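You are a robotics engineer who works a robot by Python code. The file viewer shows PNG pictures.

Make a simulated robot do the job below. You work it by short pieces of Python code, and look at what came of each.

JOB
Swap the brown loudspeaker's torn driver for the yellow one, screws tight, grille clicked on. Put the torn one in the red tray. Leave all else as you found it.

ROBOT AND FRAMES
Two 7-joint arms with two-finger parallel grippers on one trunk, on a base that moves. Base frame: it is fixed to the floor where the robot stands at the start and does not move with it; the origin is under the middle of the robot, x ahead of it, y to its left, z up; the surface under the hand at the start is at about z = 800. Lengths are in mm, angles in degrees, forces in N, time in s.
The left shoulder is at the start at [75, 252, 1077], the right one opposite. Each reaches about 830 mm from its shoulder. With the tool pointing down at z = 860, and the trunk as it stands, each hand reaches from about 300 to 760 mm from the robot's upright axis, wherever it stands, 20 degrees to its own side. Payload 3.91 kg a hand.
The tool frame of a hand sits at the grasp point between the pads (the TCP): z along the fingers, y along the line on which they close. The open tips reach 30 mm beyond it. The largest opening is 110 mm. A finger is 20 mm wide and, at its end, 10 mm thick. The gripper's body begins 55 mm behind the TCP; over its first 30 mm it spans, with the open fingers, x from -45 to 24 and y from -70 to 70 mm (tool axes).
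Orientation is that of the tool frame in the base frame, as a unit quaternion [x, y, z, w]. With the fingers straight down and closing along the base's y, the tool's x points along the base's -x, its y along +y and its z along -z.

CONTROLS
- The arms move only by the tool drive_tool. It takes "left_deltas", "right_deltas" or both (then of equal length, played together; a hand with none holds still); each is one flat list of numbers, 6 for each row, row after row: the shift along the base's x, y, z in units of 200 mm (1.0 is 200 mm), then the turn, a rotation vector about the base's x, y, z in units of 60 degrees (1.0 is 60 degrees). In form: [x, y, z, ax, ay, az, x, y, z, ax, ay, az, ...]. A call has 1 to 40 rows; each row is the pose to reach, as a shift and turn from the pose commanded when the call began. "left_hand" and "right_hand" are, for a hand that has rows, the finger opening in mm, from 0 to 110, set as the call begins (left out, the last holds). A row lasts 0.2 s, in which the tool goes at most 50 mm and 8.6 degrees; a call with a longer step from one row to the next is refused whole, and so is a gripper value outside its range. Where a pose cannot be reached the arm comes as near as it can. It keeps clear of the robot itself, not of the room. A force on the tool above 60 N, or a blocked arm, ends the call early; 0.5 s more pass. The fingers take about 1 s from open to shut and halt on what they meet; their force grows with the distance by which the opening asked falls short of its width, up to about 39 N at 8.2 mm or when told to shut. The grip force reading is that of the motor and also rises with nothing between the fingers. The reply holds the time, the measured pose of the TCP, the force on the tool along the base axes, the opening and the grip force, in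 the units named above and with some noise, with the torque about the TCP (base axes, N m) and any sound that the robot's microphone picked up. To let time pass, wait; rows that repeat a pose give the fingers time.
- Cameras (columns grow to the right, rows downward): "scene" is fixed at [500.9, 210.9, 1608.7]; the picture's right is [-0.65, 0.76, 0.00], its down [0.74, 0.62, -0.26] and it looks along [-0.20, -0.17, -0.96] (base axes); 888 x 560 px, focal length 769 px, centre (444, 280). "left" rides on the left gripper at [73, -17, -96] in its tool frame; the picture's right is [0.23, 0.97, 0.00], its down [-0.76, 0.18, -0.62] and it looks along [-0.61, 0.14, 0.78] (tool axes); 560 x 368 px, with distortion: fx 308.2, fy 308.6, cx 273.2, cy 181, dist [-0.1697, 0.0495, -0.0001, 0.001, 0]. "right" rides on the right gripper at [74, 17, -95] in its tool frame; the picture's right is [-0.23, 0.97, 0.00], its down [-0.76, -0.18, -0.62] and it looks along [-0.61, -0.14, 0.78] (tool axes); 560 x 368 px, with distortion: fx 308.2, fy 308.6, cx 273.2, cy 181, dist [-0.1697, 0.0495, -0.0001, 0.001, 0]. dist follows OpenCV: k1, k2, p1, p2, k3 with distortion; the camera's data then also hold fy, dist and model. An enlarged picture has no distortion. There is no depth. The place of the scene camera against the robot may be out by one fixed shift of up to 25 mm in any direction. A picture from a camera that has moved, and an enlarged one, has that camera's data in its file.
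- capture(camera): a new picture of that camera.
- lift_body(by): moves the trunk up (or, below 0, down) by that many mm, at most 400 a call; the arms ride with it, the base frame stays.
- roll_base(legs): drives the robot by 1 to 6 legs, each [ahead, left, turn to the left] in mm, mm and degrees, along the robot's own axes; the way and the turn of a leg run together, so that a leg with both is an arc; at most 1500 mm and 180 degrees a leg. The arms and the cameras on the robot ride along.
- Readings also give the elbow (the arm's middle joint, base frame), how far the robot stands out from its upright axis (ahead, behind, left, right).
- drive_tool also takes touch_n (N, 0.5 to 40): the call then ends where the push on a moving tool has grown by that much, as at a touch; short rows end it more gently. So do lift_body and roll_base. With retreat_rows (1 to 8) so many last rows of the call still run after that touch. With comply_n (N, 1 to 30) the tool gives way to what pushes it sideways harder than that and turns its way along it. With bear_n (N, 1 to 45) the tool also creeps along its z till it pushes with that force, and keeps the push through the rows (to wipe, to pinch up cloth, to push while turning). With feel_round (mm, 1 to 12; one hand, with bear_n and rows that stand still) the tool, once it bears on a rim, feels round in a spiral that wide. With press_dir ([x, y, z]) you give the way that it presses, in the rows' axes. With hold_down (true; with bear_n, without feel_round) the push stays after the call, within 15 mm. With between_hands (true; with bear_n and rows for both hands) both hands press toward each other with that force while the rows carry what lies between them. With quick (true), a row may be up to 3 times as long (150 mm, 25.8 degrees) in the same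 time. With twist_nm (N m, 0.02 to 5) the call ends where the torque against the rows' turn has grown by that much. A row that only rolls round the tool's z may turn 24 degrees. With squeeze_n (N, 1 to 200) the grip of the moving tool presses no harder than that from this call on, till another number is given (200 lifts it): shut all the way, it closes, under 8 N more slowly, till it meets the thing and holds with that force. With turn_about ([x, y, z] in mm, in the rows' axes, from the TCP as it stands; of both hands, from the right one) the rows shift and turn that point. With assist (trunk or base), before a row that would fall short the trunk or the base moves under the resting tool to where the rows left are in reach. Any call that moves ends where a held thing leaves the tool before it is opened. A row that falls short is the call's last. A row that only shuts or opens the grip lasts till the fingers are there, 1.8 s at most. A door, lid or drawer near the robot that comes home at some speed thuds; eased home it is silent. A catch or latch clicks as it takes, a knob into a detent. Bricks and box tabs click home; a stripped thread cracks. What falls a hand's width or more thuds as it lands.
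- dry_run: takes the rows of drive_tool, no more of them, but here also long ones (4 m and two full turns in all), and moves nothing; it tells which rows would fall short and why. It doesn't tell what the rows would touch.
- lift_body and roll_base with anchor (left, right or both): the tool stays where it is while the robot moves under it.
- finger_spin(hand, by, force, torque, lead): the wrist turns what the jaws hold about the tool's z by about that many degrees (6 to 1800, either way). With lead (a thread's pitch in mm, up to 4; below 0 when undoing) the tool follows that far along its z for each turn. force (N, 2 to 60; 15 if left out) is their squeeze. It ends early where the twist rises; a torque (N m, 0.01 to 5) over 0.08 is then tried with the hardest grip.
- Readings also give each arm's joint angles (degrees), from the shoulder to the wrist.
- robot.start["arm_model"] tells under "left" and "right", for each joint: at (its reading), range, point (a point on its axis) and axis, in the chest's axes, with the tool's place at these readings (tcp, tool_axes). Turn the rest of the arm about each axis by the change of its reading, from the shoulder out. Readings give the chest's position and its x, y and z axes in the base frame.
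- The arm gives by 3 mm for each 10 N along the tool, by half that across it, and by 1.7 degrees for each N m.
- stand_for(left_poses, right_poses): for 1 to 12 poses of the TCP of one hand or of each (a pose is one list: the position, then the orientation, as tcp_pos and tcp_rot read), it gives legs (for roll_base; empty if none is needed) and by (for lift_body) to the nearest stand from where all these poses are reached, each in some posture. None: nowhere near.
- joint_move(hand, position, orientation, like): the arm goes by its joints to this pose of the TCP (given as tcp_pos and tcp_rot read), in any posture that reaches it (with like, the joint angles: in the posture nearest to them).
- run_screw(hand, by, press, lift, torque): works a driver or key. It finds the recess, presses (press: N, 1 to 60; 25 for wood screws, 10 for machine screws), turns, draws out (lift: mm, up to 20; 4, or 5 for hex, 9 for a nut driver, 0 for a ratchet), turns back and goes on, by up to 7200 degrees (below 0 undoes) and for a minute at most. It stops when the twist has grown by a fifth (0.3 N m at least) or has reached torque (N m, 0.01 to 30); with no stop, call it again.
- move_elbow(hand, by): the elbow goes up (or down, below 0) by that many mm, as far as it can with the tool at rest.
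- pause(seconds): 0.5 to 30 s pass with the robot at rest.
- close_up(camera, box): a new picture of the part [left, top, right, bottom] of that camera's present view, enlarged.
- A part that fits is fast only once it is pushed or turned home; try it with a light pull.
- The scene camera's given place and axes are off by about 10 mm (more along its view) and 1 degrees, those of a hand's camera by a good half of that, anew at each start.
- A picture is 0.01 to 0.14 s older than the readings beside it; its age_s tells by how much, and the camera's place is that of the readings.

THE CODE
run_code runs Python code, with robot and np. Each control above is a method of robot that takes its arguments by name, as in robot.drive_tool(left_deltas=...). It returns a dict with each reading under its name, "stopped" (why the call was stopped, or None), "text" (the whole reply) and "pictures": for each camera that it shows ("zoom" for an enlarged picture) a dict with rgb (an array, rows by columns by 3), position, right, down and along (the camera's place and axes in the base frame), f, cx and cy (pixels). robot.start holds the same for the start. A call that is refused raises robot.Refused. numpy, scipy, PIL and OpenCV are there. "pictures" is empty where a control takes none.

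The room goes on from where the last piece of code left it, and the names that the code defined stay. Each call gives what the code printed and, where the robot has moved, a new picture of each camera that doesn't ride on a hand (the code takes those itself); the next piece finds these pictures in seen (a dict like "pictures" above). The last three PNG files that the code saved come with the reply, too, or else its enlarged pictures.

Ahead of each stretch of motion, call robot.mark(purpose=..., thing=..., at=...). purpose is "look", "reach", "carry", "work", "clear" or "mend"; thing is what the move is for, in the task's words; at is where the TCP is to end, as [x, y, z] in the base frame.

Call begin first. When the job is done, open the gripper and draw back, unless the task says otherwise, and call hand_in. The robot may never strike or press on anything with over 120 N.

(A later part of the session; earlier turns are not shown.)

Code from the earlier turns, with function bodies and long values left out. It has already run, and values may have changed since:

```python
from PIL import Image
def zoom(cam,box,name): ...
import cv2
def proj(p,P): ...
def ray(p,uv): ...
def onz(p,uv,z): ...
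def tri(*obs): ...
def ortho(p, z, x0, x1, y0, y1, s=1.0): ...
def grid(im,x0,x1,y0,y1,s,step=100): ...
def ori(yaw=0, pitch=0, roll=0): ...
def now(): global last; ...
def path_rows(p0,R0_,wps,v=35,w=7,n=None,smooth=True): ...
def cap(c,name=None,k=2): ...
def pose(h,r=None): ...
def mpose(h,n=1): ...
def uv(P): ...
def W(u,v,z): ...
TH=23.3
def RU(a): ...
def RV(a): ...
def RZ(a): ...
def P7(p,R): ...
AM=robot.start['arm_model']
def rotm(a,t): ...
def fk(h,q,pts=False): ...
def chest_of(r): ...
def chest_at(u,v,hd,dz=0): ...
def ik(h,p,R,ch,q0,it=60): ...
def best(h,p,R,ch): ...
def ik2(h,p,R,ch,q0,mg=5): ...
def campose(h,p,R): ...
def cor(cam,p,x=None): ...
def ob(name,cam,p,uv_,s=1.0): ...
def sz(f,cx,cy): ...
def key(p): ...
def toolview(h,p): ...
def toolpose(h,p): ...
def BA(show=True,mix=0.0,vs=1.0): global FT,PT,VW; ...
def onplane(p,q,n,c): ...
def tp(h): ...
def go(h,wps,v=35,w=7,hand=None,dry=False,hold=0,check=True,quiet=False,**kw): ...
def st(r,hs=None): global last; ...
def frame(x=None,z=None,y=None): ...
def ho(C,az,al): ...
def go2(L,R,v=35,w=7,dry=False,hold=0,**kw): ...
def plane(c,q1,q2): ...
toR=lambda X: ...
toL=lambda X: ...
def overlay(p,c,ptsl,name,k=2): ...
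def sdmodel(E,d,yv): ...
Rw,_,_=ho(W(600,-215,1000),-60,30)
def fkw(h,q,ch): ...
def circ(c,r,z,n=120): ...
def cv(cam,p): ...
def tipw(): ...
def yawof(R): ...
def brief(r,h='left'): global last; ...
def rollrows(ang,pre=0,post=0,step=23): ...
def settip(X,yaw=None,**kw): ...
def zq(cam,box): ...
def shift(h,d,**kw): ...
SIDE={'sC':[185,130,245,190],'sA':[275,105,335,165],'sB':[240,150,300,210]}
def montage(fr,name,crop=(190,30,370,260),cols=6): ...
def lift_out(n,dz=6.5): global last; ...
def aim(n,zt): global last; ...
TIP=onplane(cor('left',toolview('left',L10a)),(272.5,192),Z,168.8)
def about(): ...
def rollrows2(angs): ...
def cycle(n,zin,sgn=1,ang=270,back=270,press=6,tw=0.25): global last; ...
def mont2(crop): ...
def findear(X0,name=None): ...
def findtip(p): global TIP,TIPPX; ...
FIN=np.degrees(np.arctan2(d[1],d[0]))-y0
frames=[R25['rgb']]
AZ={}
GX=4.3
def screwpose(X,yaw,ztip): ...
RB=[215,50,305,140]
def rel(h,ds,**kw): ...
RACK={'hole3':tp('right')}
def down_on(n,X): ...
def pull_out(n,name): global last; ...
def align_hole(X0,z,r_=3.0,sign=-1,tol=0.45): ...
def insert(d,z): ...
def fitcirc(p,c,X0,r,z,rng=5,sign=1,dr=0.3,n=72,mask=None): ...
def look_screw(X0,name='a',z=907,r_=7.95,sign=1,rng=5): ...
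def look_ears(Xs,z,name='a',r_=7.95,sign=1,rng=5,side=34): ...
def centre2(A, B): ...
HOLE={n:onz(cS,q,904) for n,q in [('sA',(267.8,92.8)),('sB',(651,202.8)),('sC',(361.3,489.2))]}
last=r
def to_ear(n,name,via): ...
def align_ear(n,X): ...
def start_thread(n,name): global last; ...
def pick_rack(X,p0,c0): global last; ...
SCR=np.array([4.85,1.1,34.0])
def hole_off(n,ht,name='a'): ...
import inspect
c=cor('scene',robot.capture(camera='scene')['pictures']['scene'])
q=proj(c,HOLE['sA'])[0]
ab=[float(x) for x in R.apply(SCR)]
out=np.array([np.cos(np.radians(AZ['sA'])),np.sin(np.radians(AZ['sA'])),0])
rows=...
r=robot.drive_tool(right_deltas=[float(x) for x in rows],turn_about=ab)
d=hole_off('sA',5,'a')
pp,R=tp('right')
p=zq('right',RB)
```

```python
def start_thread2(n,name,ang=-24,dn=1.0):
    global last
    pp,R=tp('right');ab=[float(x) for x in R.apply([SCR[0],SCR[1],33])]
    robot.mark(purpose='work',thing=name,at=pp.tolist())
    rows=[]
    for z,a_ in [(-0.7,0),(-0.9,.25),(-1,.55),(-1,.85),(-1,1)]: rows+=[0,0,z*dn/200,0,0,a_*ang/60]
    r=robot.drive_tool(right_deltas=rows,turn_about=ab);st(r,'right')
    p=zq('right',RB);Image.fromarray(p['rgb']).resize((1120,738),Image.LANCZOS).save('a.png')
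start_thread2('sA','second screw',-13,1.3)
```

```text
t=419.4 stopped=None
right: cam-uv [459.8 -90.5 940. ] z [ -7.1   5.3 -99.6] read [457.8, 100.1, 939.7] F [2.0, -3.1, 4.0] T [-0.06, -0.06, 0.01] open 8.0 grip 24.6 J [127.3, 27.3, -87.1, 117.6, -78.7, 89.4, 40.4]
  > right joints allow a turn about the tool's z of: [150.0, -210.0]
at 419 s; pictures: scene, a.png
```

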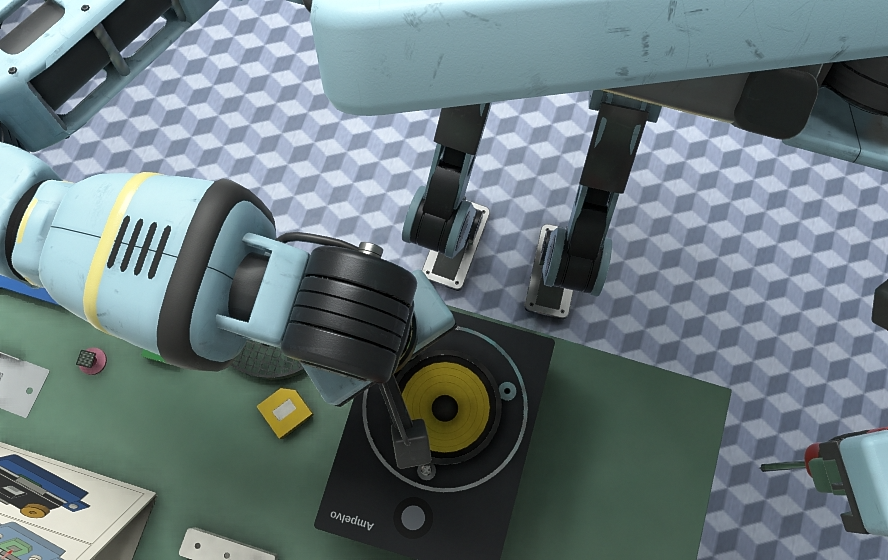

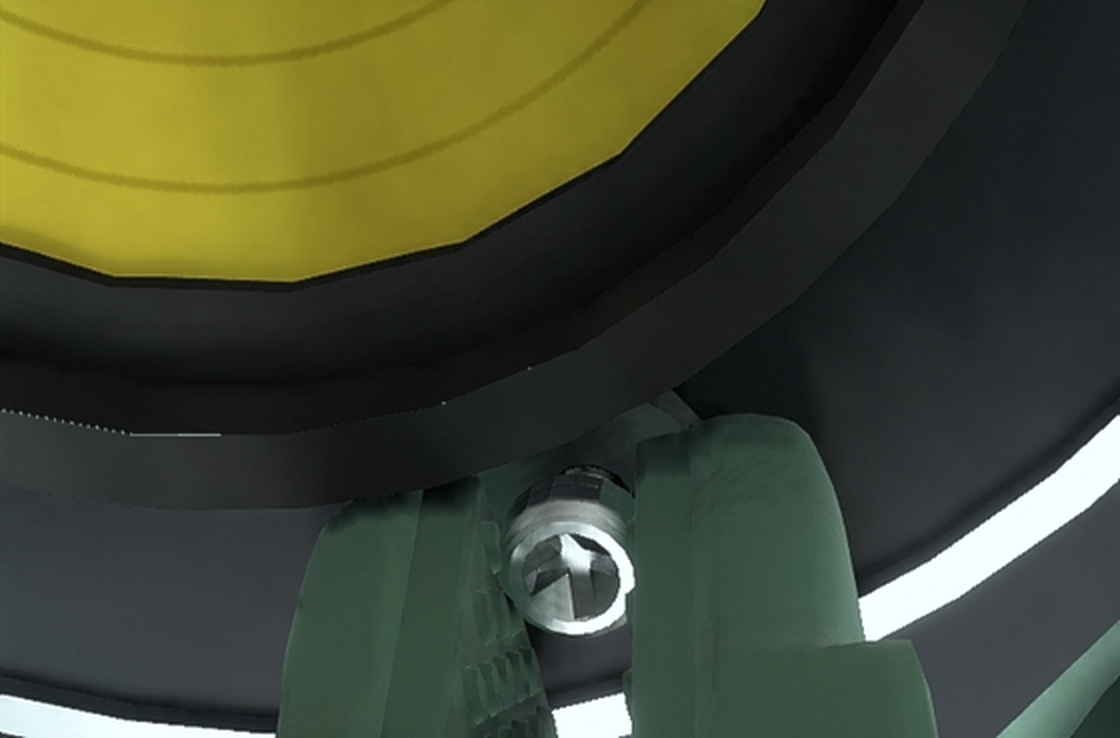

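```python
def release_screw(n,name,op=16):
    global last
    pp,R=tp('right');F=np.array(last['right_ft_force'])
    robot.mark(purpose='clear',thing=name,at=(pp+[0,0,25]).tolist())
    d=F*np.array([0.13,0.13,0.3])
    r=robot.drive_tool(right_deltas=[float(x) for x in d/200]+[0,0,0],right_hand=op);last=r
    r=rel('right',[[0,0,6],[0,0,15],[0,0,25]])
    look_screw(HOLE[n],'b',rng=3)
release_screw('sA','second screw')
```

```text
t=421.0 stopped=None
right: cam-uv [459.8 -91.4 963.9] z [ -6.9   5.4 -99.6] read [457.5, 100.5, 964.8] F [0.7, 0.3, -0.3] T [0.04, -0.01, -0.02] open 16.0 grip 0.1 J [129.4, 27.2, -84.8, 116.8, -75.6, 91.4, 40.3]
  > right joints allow a turn about the tool's z of: [150.0, -210.0]
seen [460.9 -86.3 907. ] 2.95 in tool [ 4.8  2.6 56.9]
at 421 s; pictures: scene, b.png
```

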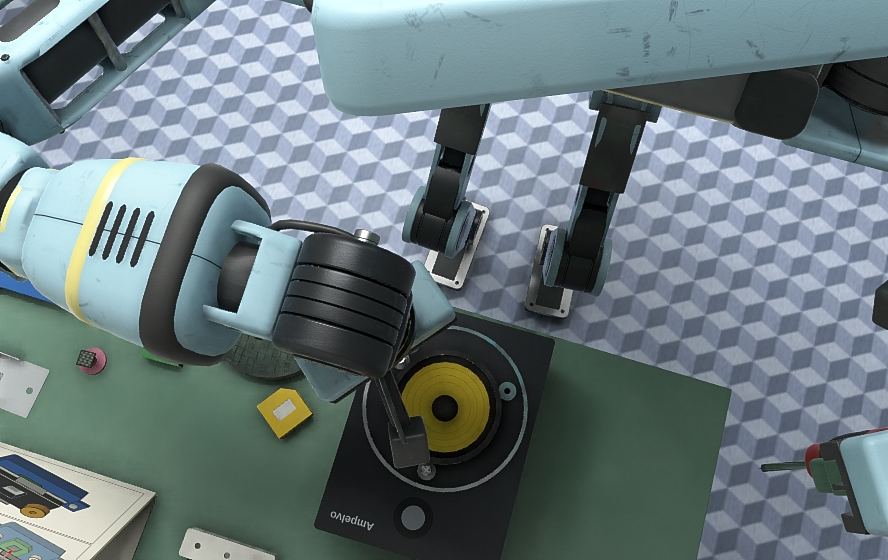

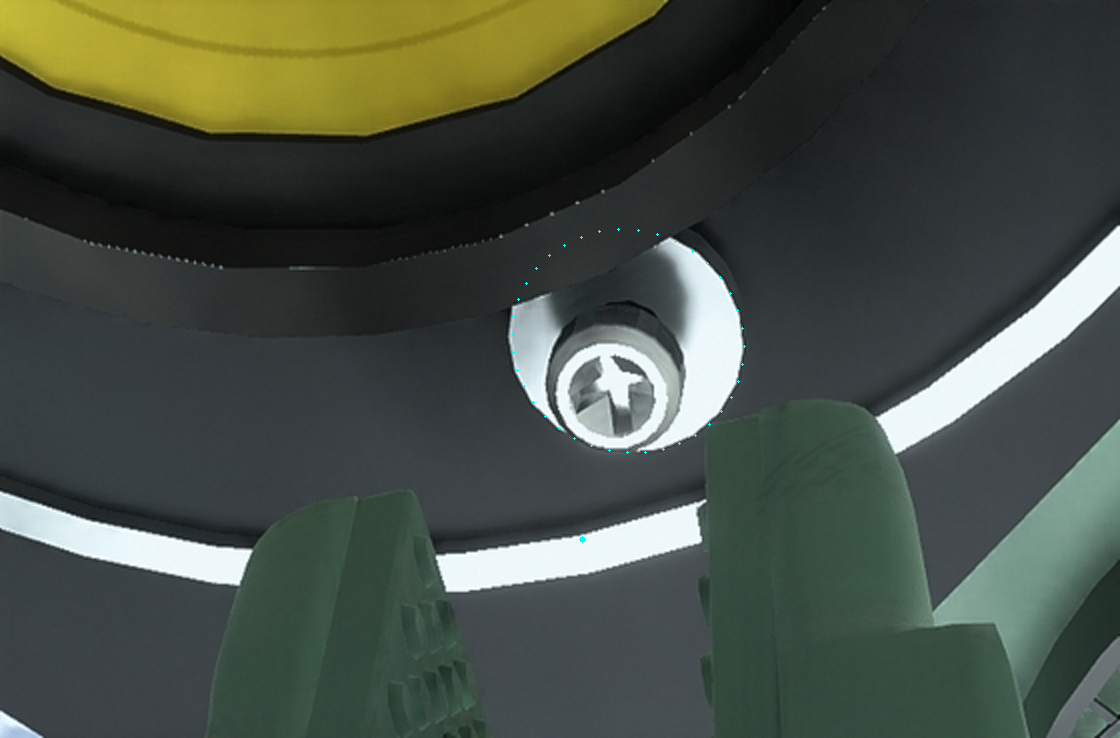

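```python
X,p_,c_=look_screw(HOLE['sA'],None,rng=3)
Hd=onz(c_,(612/2,398/2),915.2);print('head vs ear',uv(Hd-X))
print(uv(PT['hole3']),RACK['hole3'])
ps=screwpose(PT['hole3'],TH-200,829)
wps=[(W(480,-110,985),ori(-120)),(W(620,-175,975),ori(-168)),(ps[0]+[0,0,45],ps[1]),ps]
go('right',wps,dry=True)
robot.mark(purpose='reach',thing='third screw',at=ps[0].tolist())
r=go('right',wps,hand=17)
X,p_,c_=look_screw(PT['hole3'],'a',z=822.6,r_=3.6,sign=-1,rng=5)
```

```text
seen [461.  -86.1 907. ] 2.95 in tool [ 4.9  2.6 56.9]
head vs ear [-0.3 -0.   8.2]
[ 675.8 -167.   814.4] (array([680.88280876, 112.48277384, 845.59963556]), Rotation.from_matrix(array([[ 9.98763017e-01,  4.95673442e-02, -3.93891017e-03],
                            [ 4.95696547e-02, -9.98770548e-01,  4.91062402e-04],
                            [-3.90972682e-03, -6.85705383e-04, -9.99992122e-01]])))
every row is in reach
t=424.2 stopped=None
right: cam-uv [ 671.  -166.4  859.8] z [   0.2    0.1 -100. ] read [682.3, 115.3, 859.5] F [-0.3, -0.6, 0.2] T [0.01, -0.02, 0.02] open 16.0 grip 0.0 J [122.2, 23.2, -96.8, 74.7, -87.4, 83.9, 71.3]
  > right joints allow a turn about the tool's z of: [100.0, -240.0]
seen [ 674.7 -168.6  822.6] 1.23 in tool [ 4.2  0.9 37.3]
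at 424 s; pictures: scene, a.png
```

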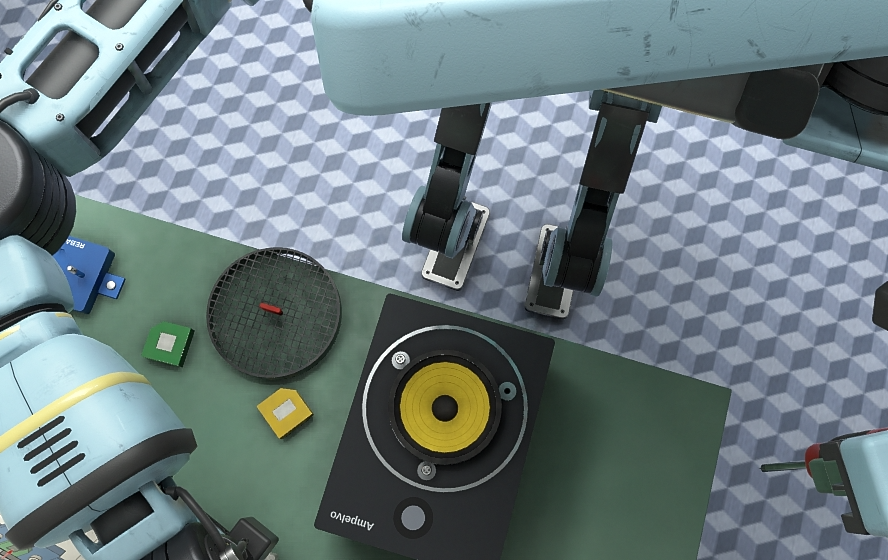

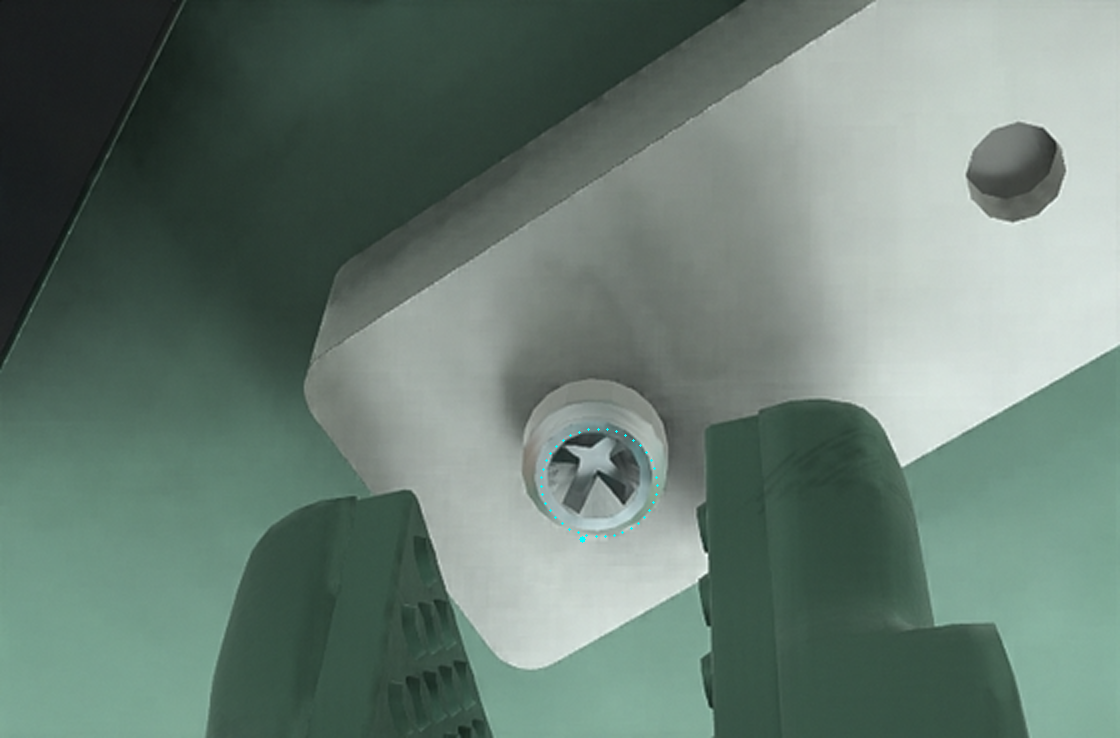

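```python
X=onz(c_,(595/2-.25,478/2-.25),822.6)
robot.mark(purpose='reach',thing='third screw',at=(X+[0,0,23.5]).tolist())
pick_rack(X,p_,c_)
p=zq('right',RB);Image.fromarray(p['rgb']).resize((1120,738),Image.LANCZOS).save('b.png')
```

```text
t=425.3 stopped=None
right: cam-uv [ 670.8 -166.6  845.8] z [   0.3    0.4 -100. ] read [682.5, 114.2, 846.4] F [1.6, 0.2, 0.3] T [0.01, -0.04, -0.01] open 15.8 grip 0.1 J [121.0, 23.3, -97.2, 74.7, -88.3, 82.6, 71.2]
  > right joints allow a turn about the tool's z of: [100.0, -240.0]
   head in tool [ 4.4  0.2 23.3] 0.64
t=426.0 stopped=None
right: cam-uv [ 670.8 -166.7  845.7] z [   0.3    0.3 -100. ] read [682.6, 114.0, 846.4] F [-0.2, -0.8, 0.0] T [-0.01, -0.01, 0.0] open 7.9 grip 27.4 J [121.0, 23.3, -97.2, 74.7, -88.3, 82.7, 71.2]
  > right joints allow a turn about the tool's z of: [100.0, -240.0]
at 426 s; pictures: scene, a.png, b.png
```

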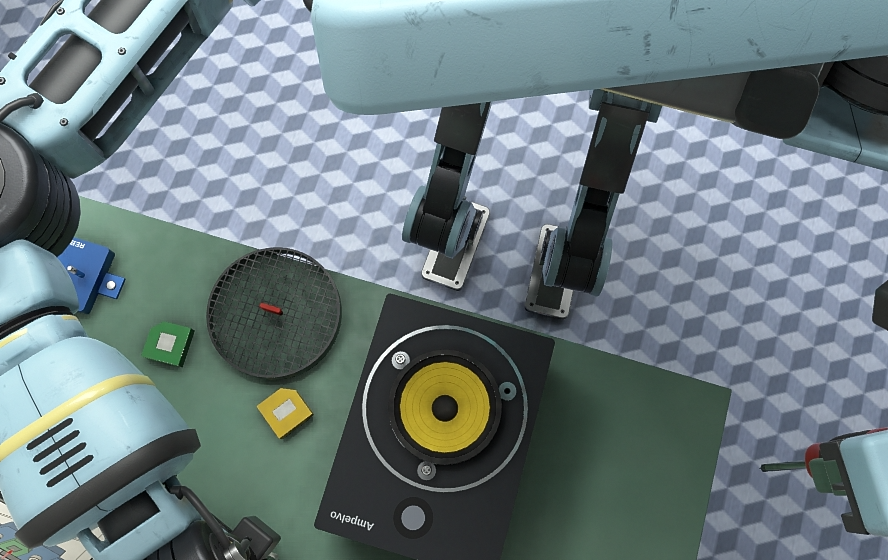

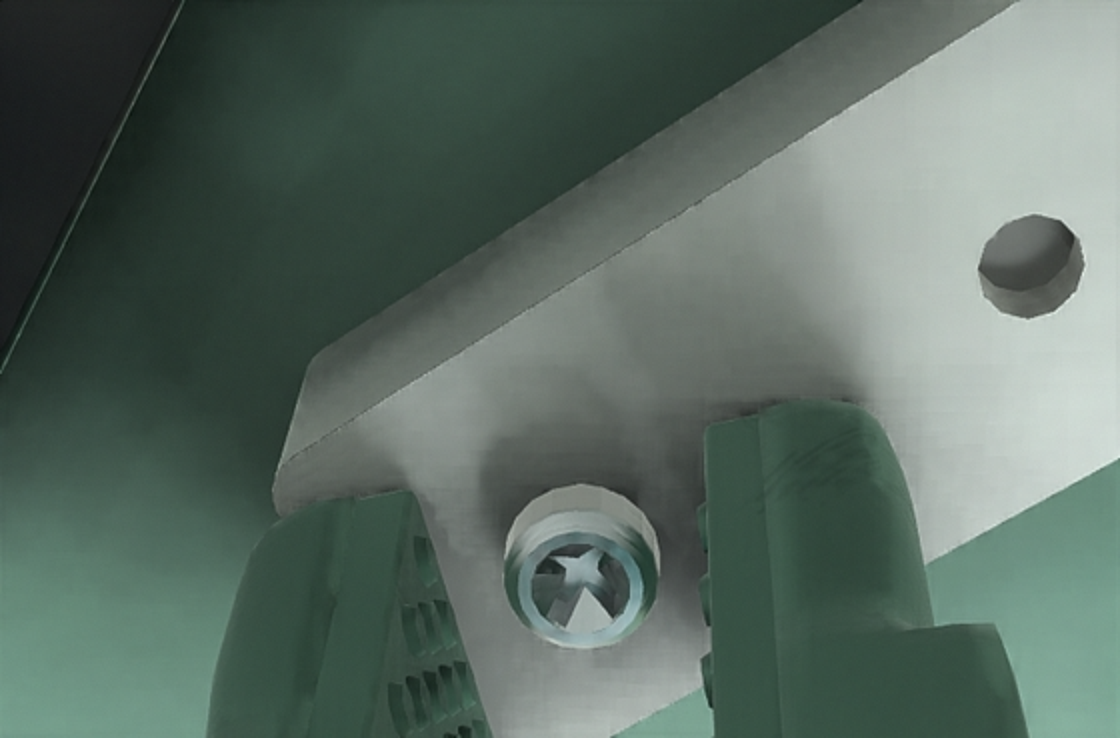

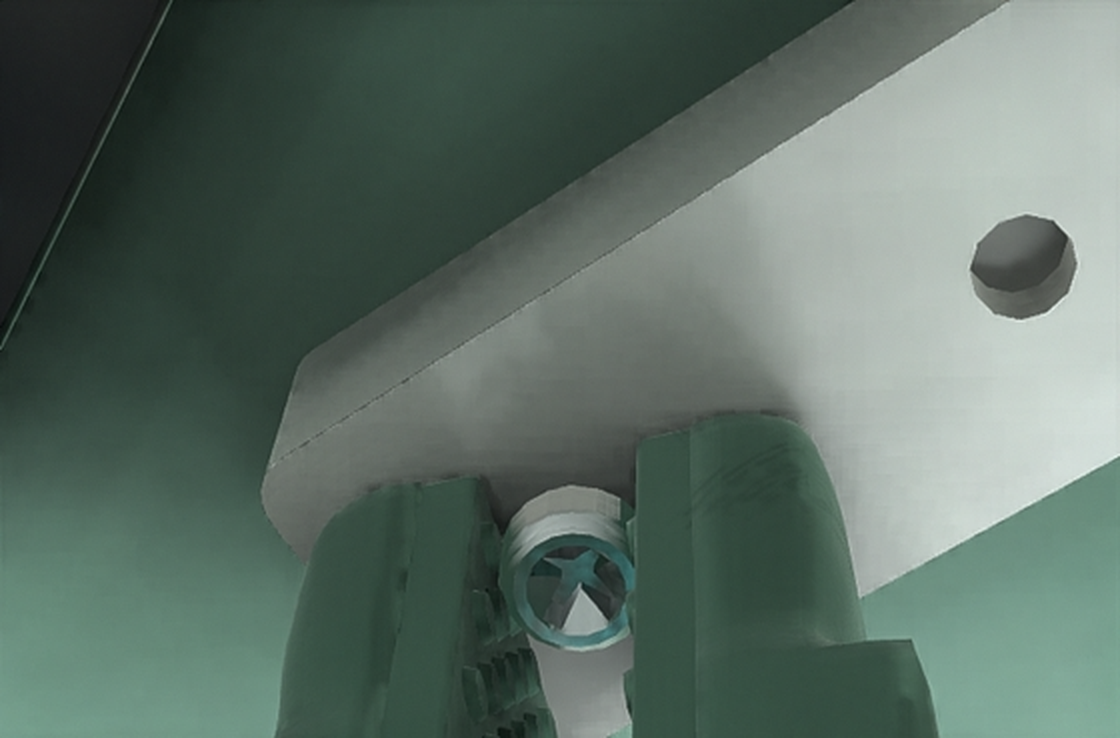

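```python
ps=screwpose(HOLE['sB'],AZ['sB']+9,922)
via=[(W(668,-165,935),ori(TH-200)),(W(620,-130,985),ori(TH-208))]
robot.mark(purpose='carry',thing='third screw',at=(ps[0]-[0,0,14]).tolist())
r=rel('right',[[0,0,z] for z in (3,7,13,22)],touch_n=4)
assert r['right_opening']>6 and not r['stopped']
r=go('right',via+[(ps[0]+[0,0,22],ps[1]),ps],w=8)
X,p_,c_=look_screw(HOLE['sB'],'b',r_=2.9,sign=-1,rng=4)
```

```text
t=427.4 stopped=None
right: cam-uv [ 670.4 -166.3  867.1] z [   0.4    0.3 -100. ] read [681.7, 113.9, 868.9] F [-0.8, 0.8, -0.4] T [0.0, 0.0, 0.04] open 7.8 grip 26.9 J [122.8, 23.5, -96.2, 75.2, -87.2, 84.7, 71.3]
  > right joints allow a turn about the tool's z of: [100.0, -240.0]
t=430.4 stopped=None
right: cam-uv [456.2  17.  951.7] z [  -0.1   -0.1 -100. ] read [412.6, 197.4, 952.9] F [0.4, 0.2, 0.5] T [-0.01, 0.04, 0.04] open 7.8 grip 27.2 J [135.1, 6.6, -92.3, 103.9, -76.8, 86.1, 147.0]
  > right joints allow a turn about the tool's z of: [40.0, -320.0]
seen [459.  12. 907.] 3.15 in tool [ 5.6  0.9 44.7]
at 430 s; pictures: scene, b.png
```

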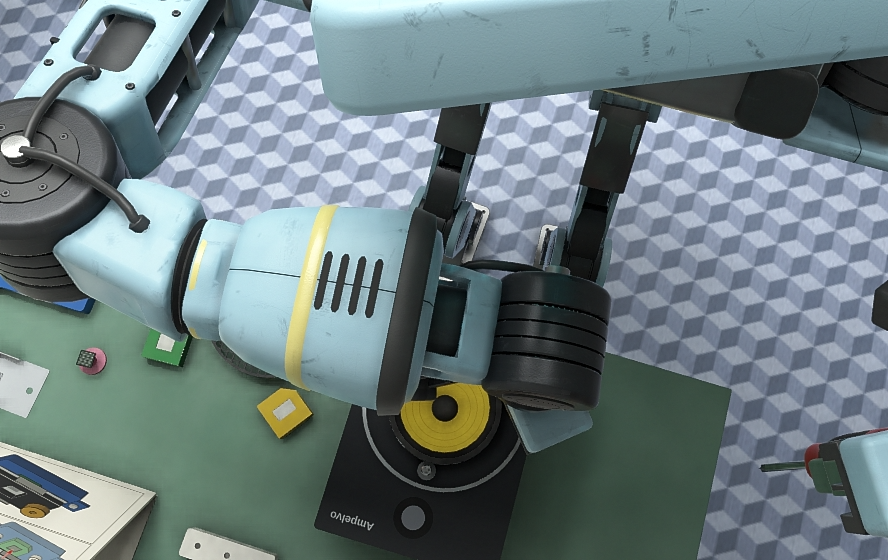

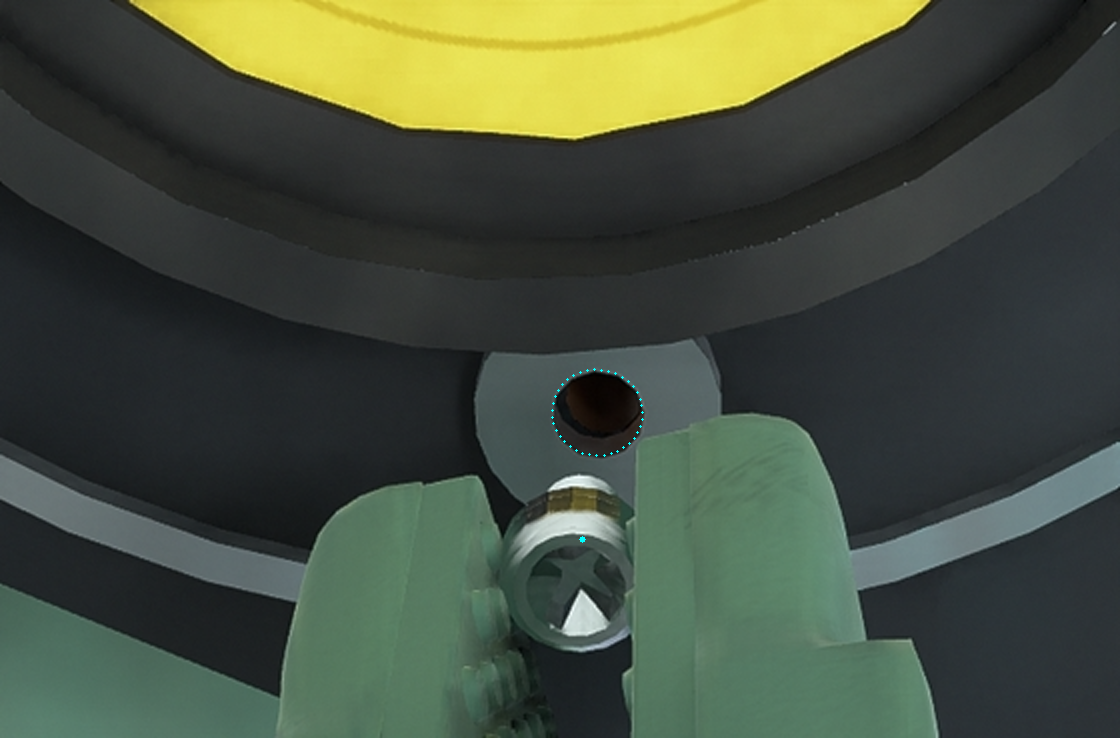

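```python
SCR=np.array([4.35,0.3,34.])
pp,R=tp('right');d=X-(pp+R.apply(SCR))
r=rel('right',[np.r_[0.7*d[:2],(d[2]+2.5)*f] for f in (.4,.7,1)],touch_n=2)
X,p_,c_=look_screw(HOLE['sB'],'a',r_=2.9,sign=-1,rng=3.5);pp,R=tp('right');d=X-(pp+R.apply(SCR));print('   off',uv(d))
```

```text
t=431.4 stopped=None
right: cam-uv [457.1  15.2 944.4] z [   0.    -0.1 -100. ] read [413.9, 198.3, 944.4] F [-0.1, -0.5, -0.1] T [0.0, -0.03, 0.0] open 7.8 grip 27.3 J [135.3, 6.7, -93.7, 104.2, -77.0, 84.7, 146.8]
  > right joints allow a turn about the tool's z of: [40.0, -320.0]
seen [459.1  11.8 907. ] 1.32 in tool [ 3.9  0.5 37.5]
   off [-0.5  0.2 -3.5]
at 431 s; pictures: scene, a.png
```

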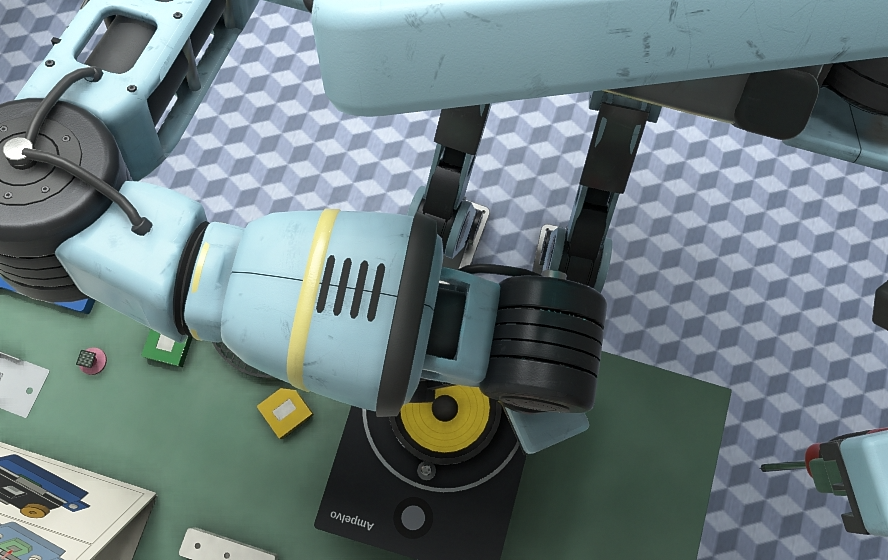

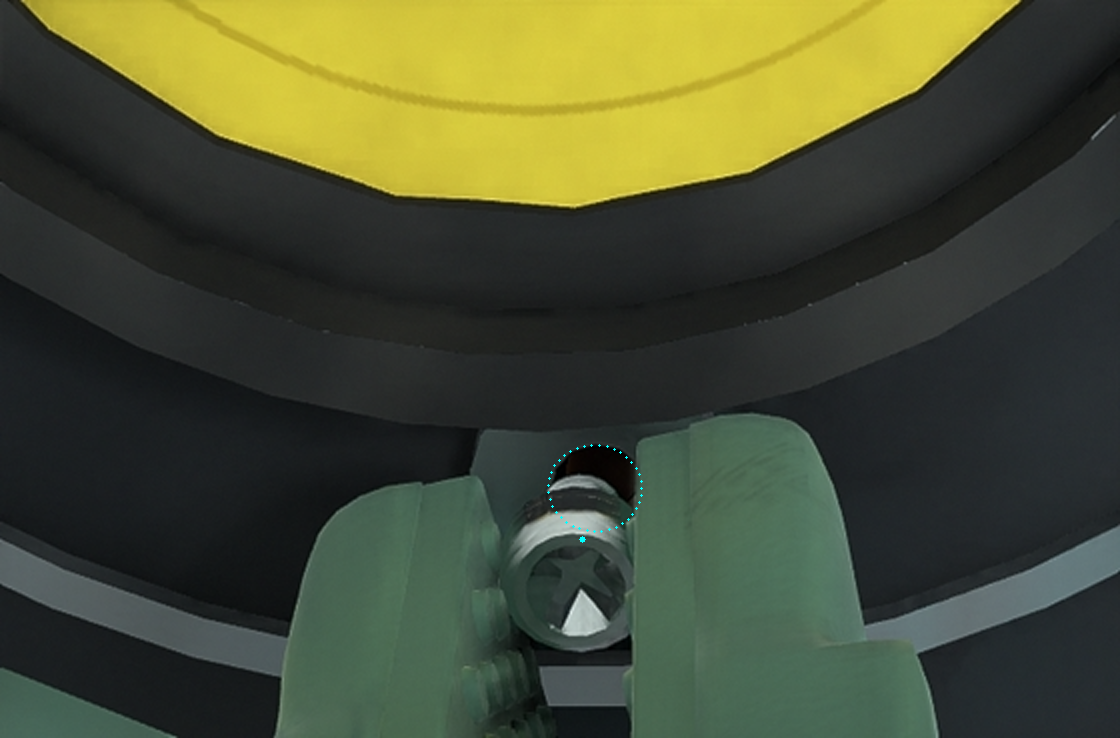

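```python
h=insert(d,907)
p=zq('right',RB);Image.fromarray(p['rgb']).resize((1120,738),Image.LANCZOS).save('b.png')
```

```text
t=433.3 stopped=stopped in row 7 (right hand): the force on the tool changed by as much as was asked; the commanded pose now lies on the row's line, as far along as the tool got
right: cam-uv [454.8  16.8 939.1] z [  -0.1    0.1 -100. ] read [413.0, 197.9, 938.7] F [0.0, -0.7, 0.7] T [-0.03, 0.02, 0.02] open 7.8 grip 27.0 J [134.8, 6.7, -94.2, 104.6, -77.6, 84.2, 147.2]
  > right joints allow a turn about the tool's z of: [40.0, -320.0]
fingertips above surface 2.1
at 433 s; pictures: scene, b.png
```

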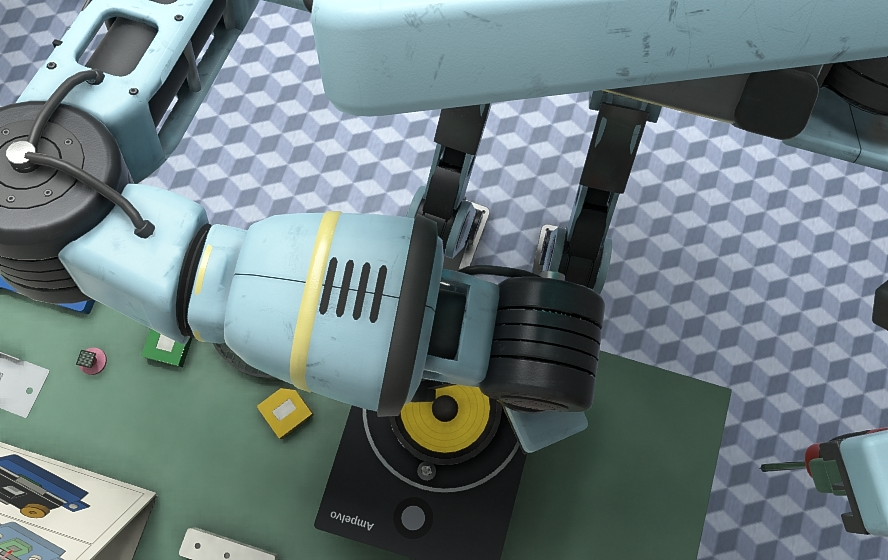

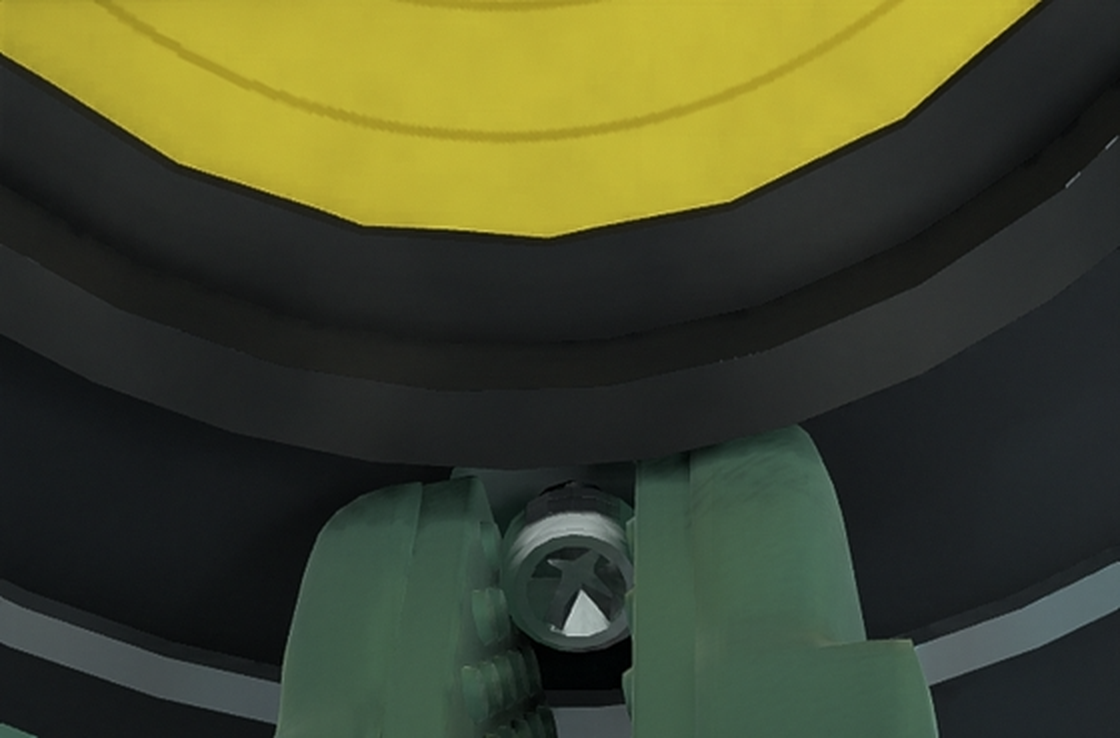

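```python
start_thread2('sB','third screw',-17,1.0)
release_screw('sB','third screw')
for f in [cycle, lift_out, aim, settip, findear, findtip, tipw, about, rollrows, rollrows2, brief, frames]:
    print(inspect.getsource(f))
print(SIDE, uv(Rw[0]), Rw[1].as_quat(), TIP, FIN)
```

```text
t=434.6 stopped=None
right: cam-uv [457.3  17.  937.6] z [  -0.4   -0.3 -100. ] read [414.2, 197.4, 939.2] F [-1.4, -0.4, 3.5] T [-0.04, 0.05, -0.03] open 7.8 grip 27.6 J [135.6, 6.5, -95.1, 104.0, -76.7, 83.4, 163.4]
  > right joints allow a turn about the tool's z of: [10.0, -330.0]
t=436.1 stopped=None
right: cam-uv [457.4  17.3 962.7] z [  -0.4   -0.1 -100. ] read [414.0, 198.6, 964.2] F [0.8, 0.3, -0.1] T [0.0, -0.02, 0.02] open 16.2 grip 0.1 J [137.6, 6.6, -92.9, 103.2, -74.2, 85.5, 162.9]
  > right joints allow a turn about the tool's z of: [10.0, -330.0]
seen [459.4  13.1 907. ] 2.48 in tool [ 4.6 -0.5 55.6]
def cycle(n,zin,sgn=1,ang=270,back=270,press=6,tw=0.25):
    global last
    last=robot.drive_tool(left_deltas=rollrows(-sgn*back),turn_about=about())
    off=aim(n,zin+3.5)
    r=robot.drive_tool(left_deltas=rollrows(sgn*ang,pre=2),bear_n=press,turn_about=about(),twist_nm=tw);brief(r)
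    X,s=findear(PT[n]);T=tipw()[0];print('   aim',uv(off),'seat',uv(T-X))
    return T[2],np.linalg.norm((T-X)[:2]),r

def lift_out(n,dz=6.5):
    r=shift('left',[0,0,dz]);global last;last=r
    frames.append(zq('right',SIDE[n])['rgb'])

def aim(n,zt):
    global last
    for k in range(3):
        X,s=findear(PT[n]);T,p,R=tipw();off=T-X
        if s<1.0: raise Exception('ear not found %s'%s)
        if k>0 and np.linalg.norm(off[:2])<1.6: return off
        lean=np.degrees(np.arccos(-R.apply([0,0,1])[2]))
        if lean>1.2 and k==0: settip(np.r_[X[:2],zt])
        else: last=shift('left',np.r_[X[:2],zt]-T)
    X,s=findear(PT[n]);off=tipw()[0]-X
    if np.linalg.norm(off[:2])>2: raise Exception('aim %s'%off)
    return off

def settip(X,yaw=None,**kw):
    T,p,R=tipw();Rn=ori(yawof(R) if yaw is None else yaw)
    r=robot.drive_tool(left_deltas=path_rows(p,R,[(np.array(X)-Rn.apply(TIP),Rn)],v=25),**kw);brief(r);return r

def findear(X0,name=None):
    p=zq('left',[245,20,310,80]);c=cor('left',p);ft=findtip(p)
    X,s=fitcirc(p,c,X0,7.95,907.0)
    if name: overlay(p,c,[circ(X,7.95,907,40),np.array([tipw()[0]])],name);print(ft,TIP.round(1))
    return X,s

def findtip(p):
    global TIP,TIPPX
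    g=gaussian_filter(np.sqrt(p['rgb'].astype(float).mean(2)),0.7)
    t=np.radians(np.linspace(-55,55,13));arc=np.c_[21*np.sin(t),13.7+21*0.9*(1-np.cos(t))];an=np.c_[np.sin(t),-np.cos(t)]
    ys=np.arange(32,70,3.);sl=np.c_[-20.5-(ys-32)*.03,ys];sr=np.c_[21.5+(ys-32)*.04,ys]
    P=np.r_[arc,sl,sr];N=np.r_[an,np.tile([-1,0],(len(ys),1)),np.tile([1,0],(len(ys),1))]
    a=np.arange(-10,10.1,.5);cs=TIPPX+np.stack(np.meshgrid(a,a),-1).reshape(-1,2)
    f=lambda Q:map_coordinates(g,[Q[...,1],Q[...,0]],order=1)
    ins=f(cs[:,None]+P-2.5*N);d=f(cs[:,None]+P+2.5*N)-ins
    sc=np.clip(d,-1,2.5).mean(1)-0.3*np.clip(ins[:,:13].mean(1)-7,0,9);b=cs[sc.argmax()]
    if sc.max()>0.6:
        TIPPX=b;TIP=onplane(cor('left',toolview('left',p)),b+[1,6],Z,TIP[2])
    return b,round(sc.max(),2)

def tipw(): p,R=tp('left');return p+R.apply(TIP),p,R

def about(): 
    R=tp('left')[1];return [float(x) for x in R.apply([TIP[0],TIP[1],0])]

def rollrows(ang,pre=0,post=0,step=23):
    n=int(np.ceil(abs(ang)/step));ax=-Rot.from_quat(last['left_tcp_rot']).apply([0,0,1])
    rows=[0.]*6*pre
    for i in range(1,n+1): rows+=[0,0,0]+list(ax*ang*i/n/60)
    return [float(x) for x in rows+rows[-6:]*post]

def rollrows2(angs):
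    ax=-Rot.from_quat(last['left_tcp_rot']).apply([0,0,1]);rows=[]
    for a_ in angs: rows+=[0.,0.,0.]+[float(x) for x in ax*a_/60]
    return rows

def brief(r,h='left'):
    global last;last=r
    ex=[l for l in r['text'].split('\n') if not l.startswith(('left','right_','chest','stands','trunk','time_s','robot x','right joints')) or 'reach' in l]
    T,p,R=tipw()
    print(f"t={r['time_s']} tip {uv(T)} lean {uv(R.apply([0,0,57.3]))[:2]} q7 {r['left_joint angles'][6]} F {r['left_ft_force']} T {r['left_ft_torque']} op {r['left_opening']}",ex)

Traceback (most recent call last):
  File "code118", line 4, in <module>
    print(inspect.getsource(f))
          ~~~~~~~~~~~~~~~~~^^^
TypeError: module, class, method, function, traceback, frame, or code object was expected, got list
at 436 s; pictures: scene, a.png, b.png
```

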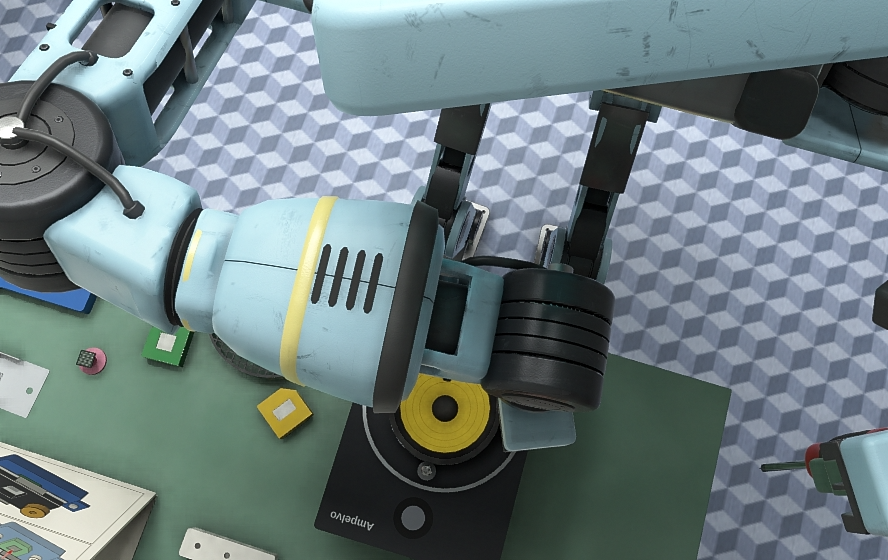

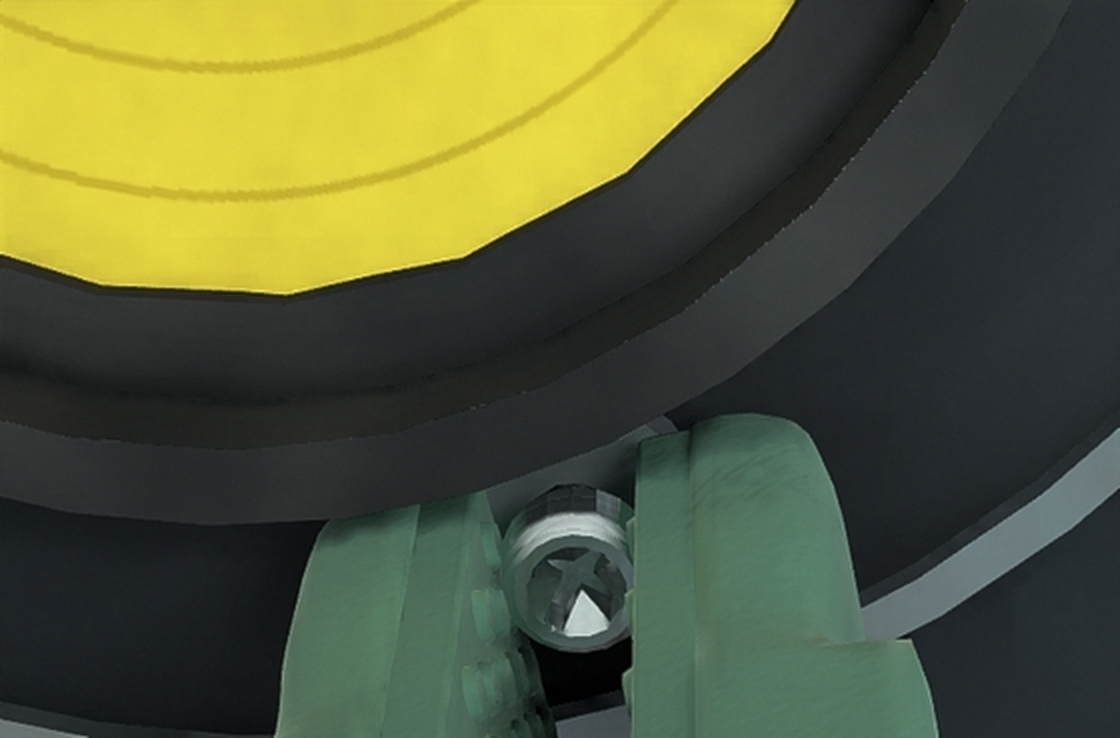

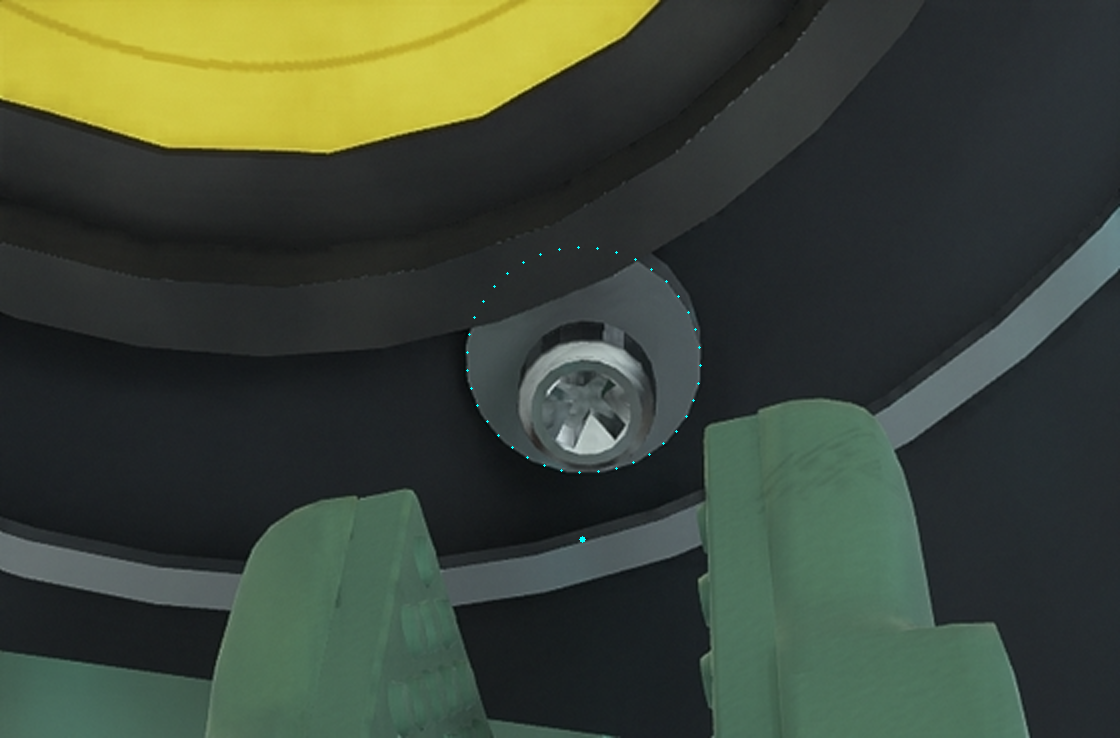

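```python
print(SIDE, uv(Rw[0]), Rw[1].as_quat(), [uv(Rw[1].apply(e*100)) for e in np.eye(3)], TIP, FIN)
print({k:uv(PT[k]) for k in ('sA','sB','sC')})
print(last['left_joint angles'],yawof(tp('left')[1]))
```

```text
{'sC': [185, 130, 245, 190], 'sA': [275, 105, 335, 165], 'sB': [240, 150, 300, 210]} [ 604.5 -222.8 1015.6] [ 0.91680957 -0.30409361 -0.24565838 -0.08148164] [array([ 43.3, -75. , -50. ]), array([-86.6, -50. ,   0. ]), array([-25. ,  43.3, -86.6])] [  3.91904909  -0.3404914  168.8       ] -191.03108542436703
{'sA': array([460.1, -85.3, 910.8]), 'sB': array([460.9,  13.4, 913.8]), 'sC': array([546. , -36.2, 910.9])}
[152.7, 54.7, -86.1, 113.6, 119.9, -108.6, 92.5] 51.1438297983736
at 436 s; pictures: none, as the robot has not moved
```

```python
def topview(cam,X,half=6,k=30,boxh=22):
    c0=cor(cam,cap(cam));q=proj(c0,X)[0]
    if cam!='scene':
        # distort to raw px
        x=(q[0]-273.2)/308.2;y=(q[1]-181)/308.6;r2=x*x+y*y
    box=[int(q[0]-boxh*1.5),int(q[1]-boxh),int(q[0]+boxh*1.5),int(q[1]+boxh)]
    ims=[]
    for i in range(3):
        p=zq(cam,box);ims.append(p['rgb'].astype(float))
    c=cor(cam,p)
    g=np.arange(-half,half,1/k);gx,gy=np.meshgrid(g,-g)
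    P=np.stack([X[0]+gx,X[1]+gy,np.full_like(gx,X[2])],-1).reshape(-1,3)
    Q=np.array([proj(c,x)[0] for x in P[[0,len(g)-1,-1,-len(g)]]],np.float32);n=len(g)-1
    Hm=cv2.getPerspectiveTransform(Q,np.float32([[0,0],[n,0],[n,n],[0,n]]))
    return cv2.warpPerspective(np.mean(ims,0).astype(np.uint8),Hm,(n+1,n+1),flags=cv2.INTER_CUBIC)
X,p_,c_=look_screw(HOLE['sB'],None,rng=3)
a=topview('right',np.r_[X[:2],915.2],half=8)
b=topview('scene',np.r_[HOLE['sC'][:2],915.2],half=8)
Image.fromarray(np.hstack([a,b])).save('a.png')
print(yawof(tp('right')[1]))
```

```text
seen [459.4  13.1 907. ] 2.51 in tool [ 4.6 -0.5 55.6]
135.9591228708321
at 436 s; pictures: a.png
```

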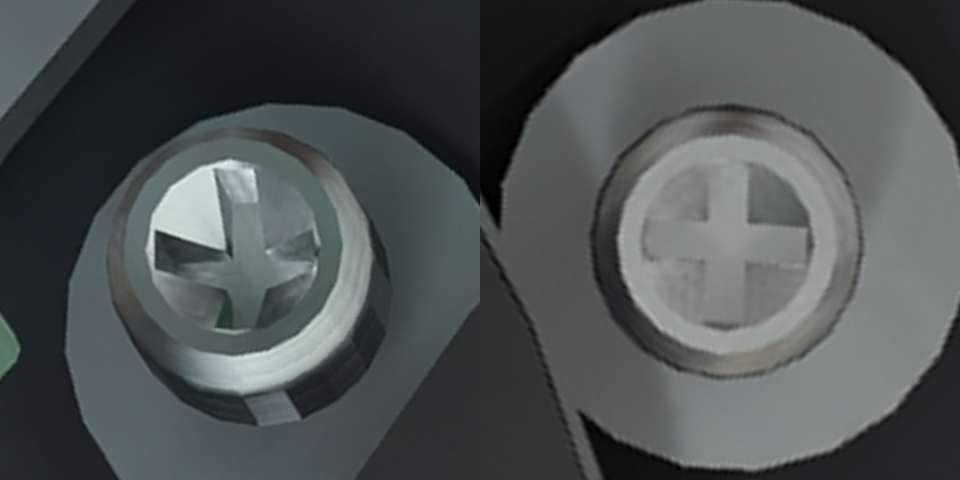

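```python
WATCH=(W(559,-222,1015),Rw[1])
for yaw in (102,12):
    Rl=ori(yaw);Pl=np.r_[HOLE['sB'][:2],924]-Rl.apply(TIP)
    pl,R0l=tp('left')
    go2([(W(468,215,1114),ori(51+(yaw-51)*0.5)),(Pl+[0,0,18],Rl),(Pl,Rl)],[(W(475,-30,1000),None),WATCH],dry=True,right_hand=90)
```

```text
every row is in reach
every row is in reach
at 436 s; pictures: scene
```

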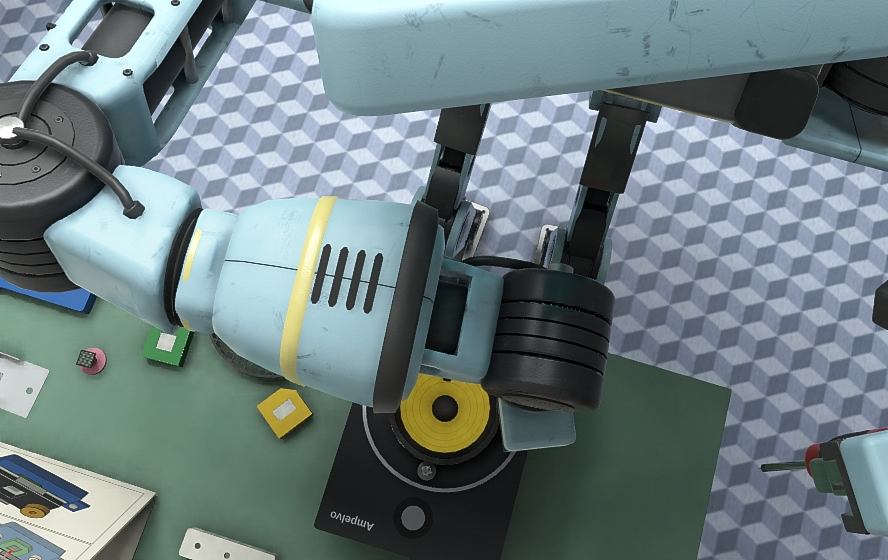

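```python
ch=chest_of(last);q0=np.array(last['left_joint angles'])
print(AM['left']['range'])
for n in ('sB','sA','sC'):
    Rl=ori(60);Pl=np.r_[HOLE[n][:2],915]-Rl.apply(TIP)
    q,e=ik2('left',Pl,Rl,ch,q0);print(n,q.round(0),round(e,1))
```

```text
[[-66.0, 170.0], [-23.0, 147.0], [-147.0, 147.0], [2.0, 144.0], [-164.0, 164.0], [-115.0, 115.0], [-172.0, 172.0]]
sB [149.  22. -86. 107. 119. -96. 124.] 0.0
sA [149.   5. -85.  92. 118. -95. 126.] 0.0
sC [148.  10. -91.  83. 116. -96. 110.] 0.0
at 436 s; pictures: none, as the robot has not moved
```

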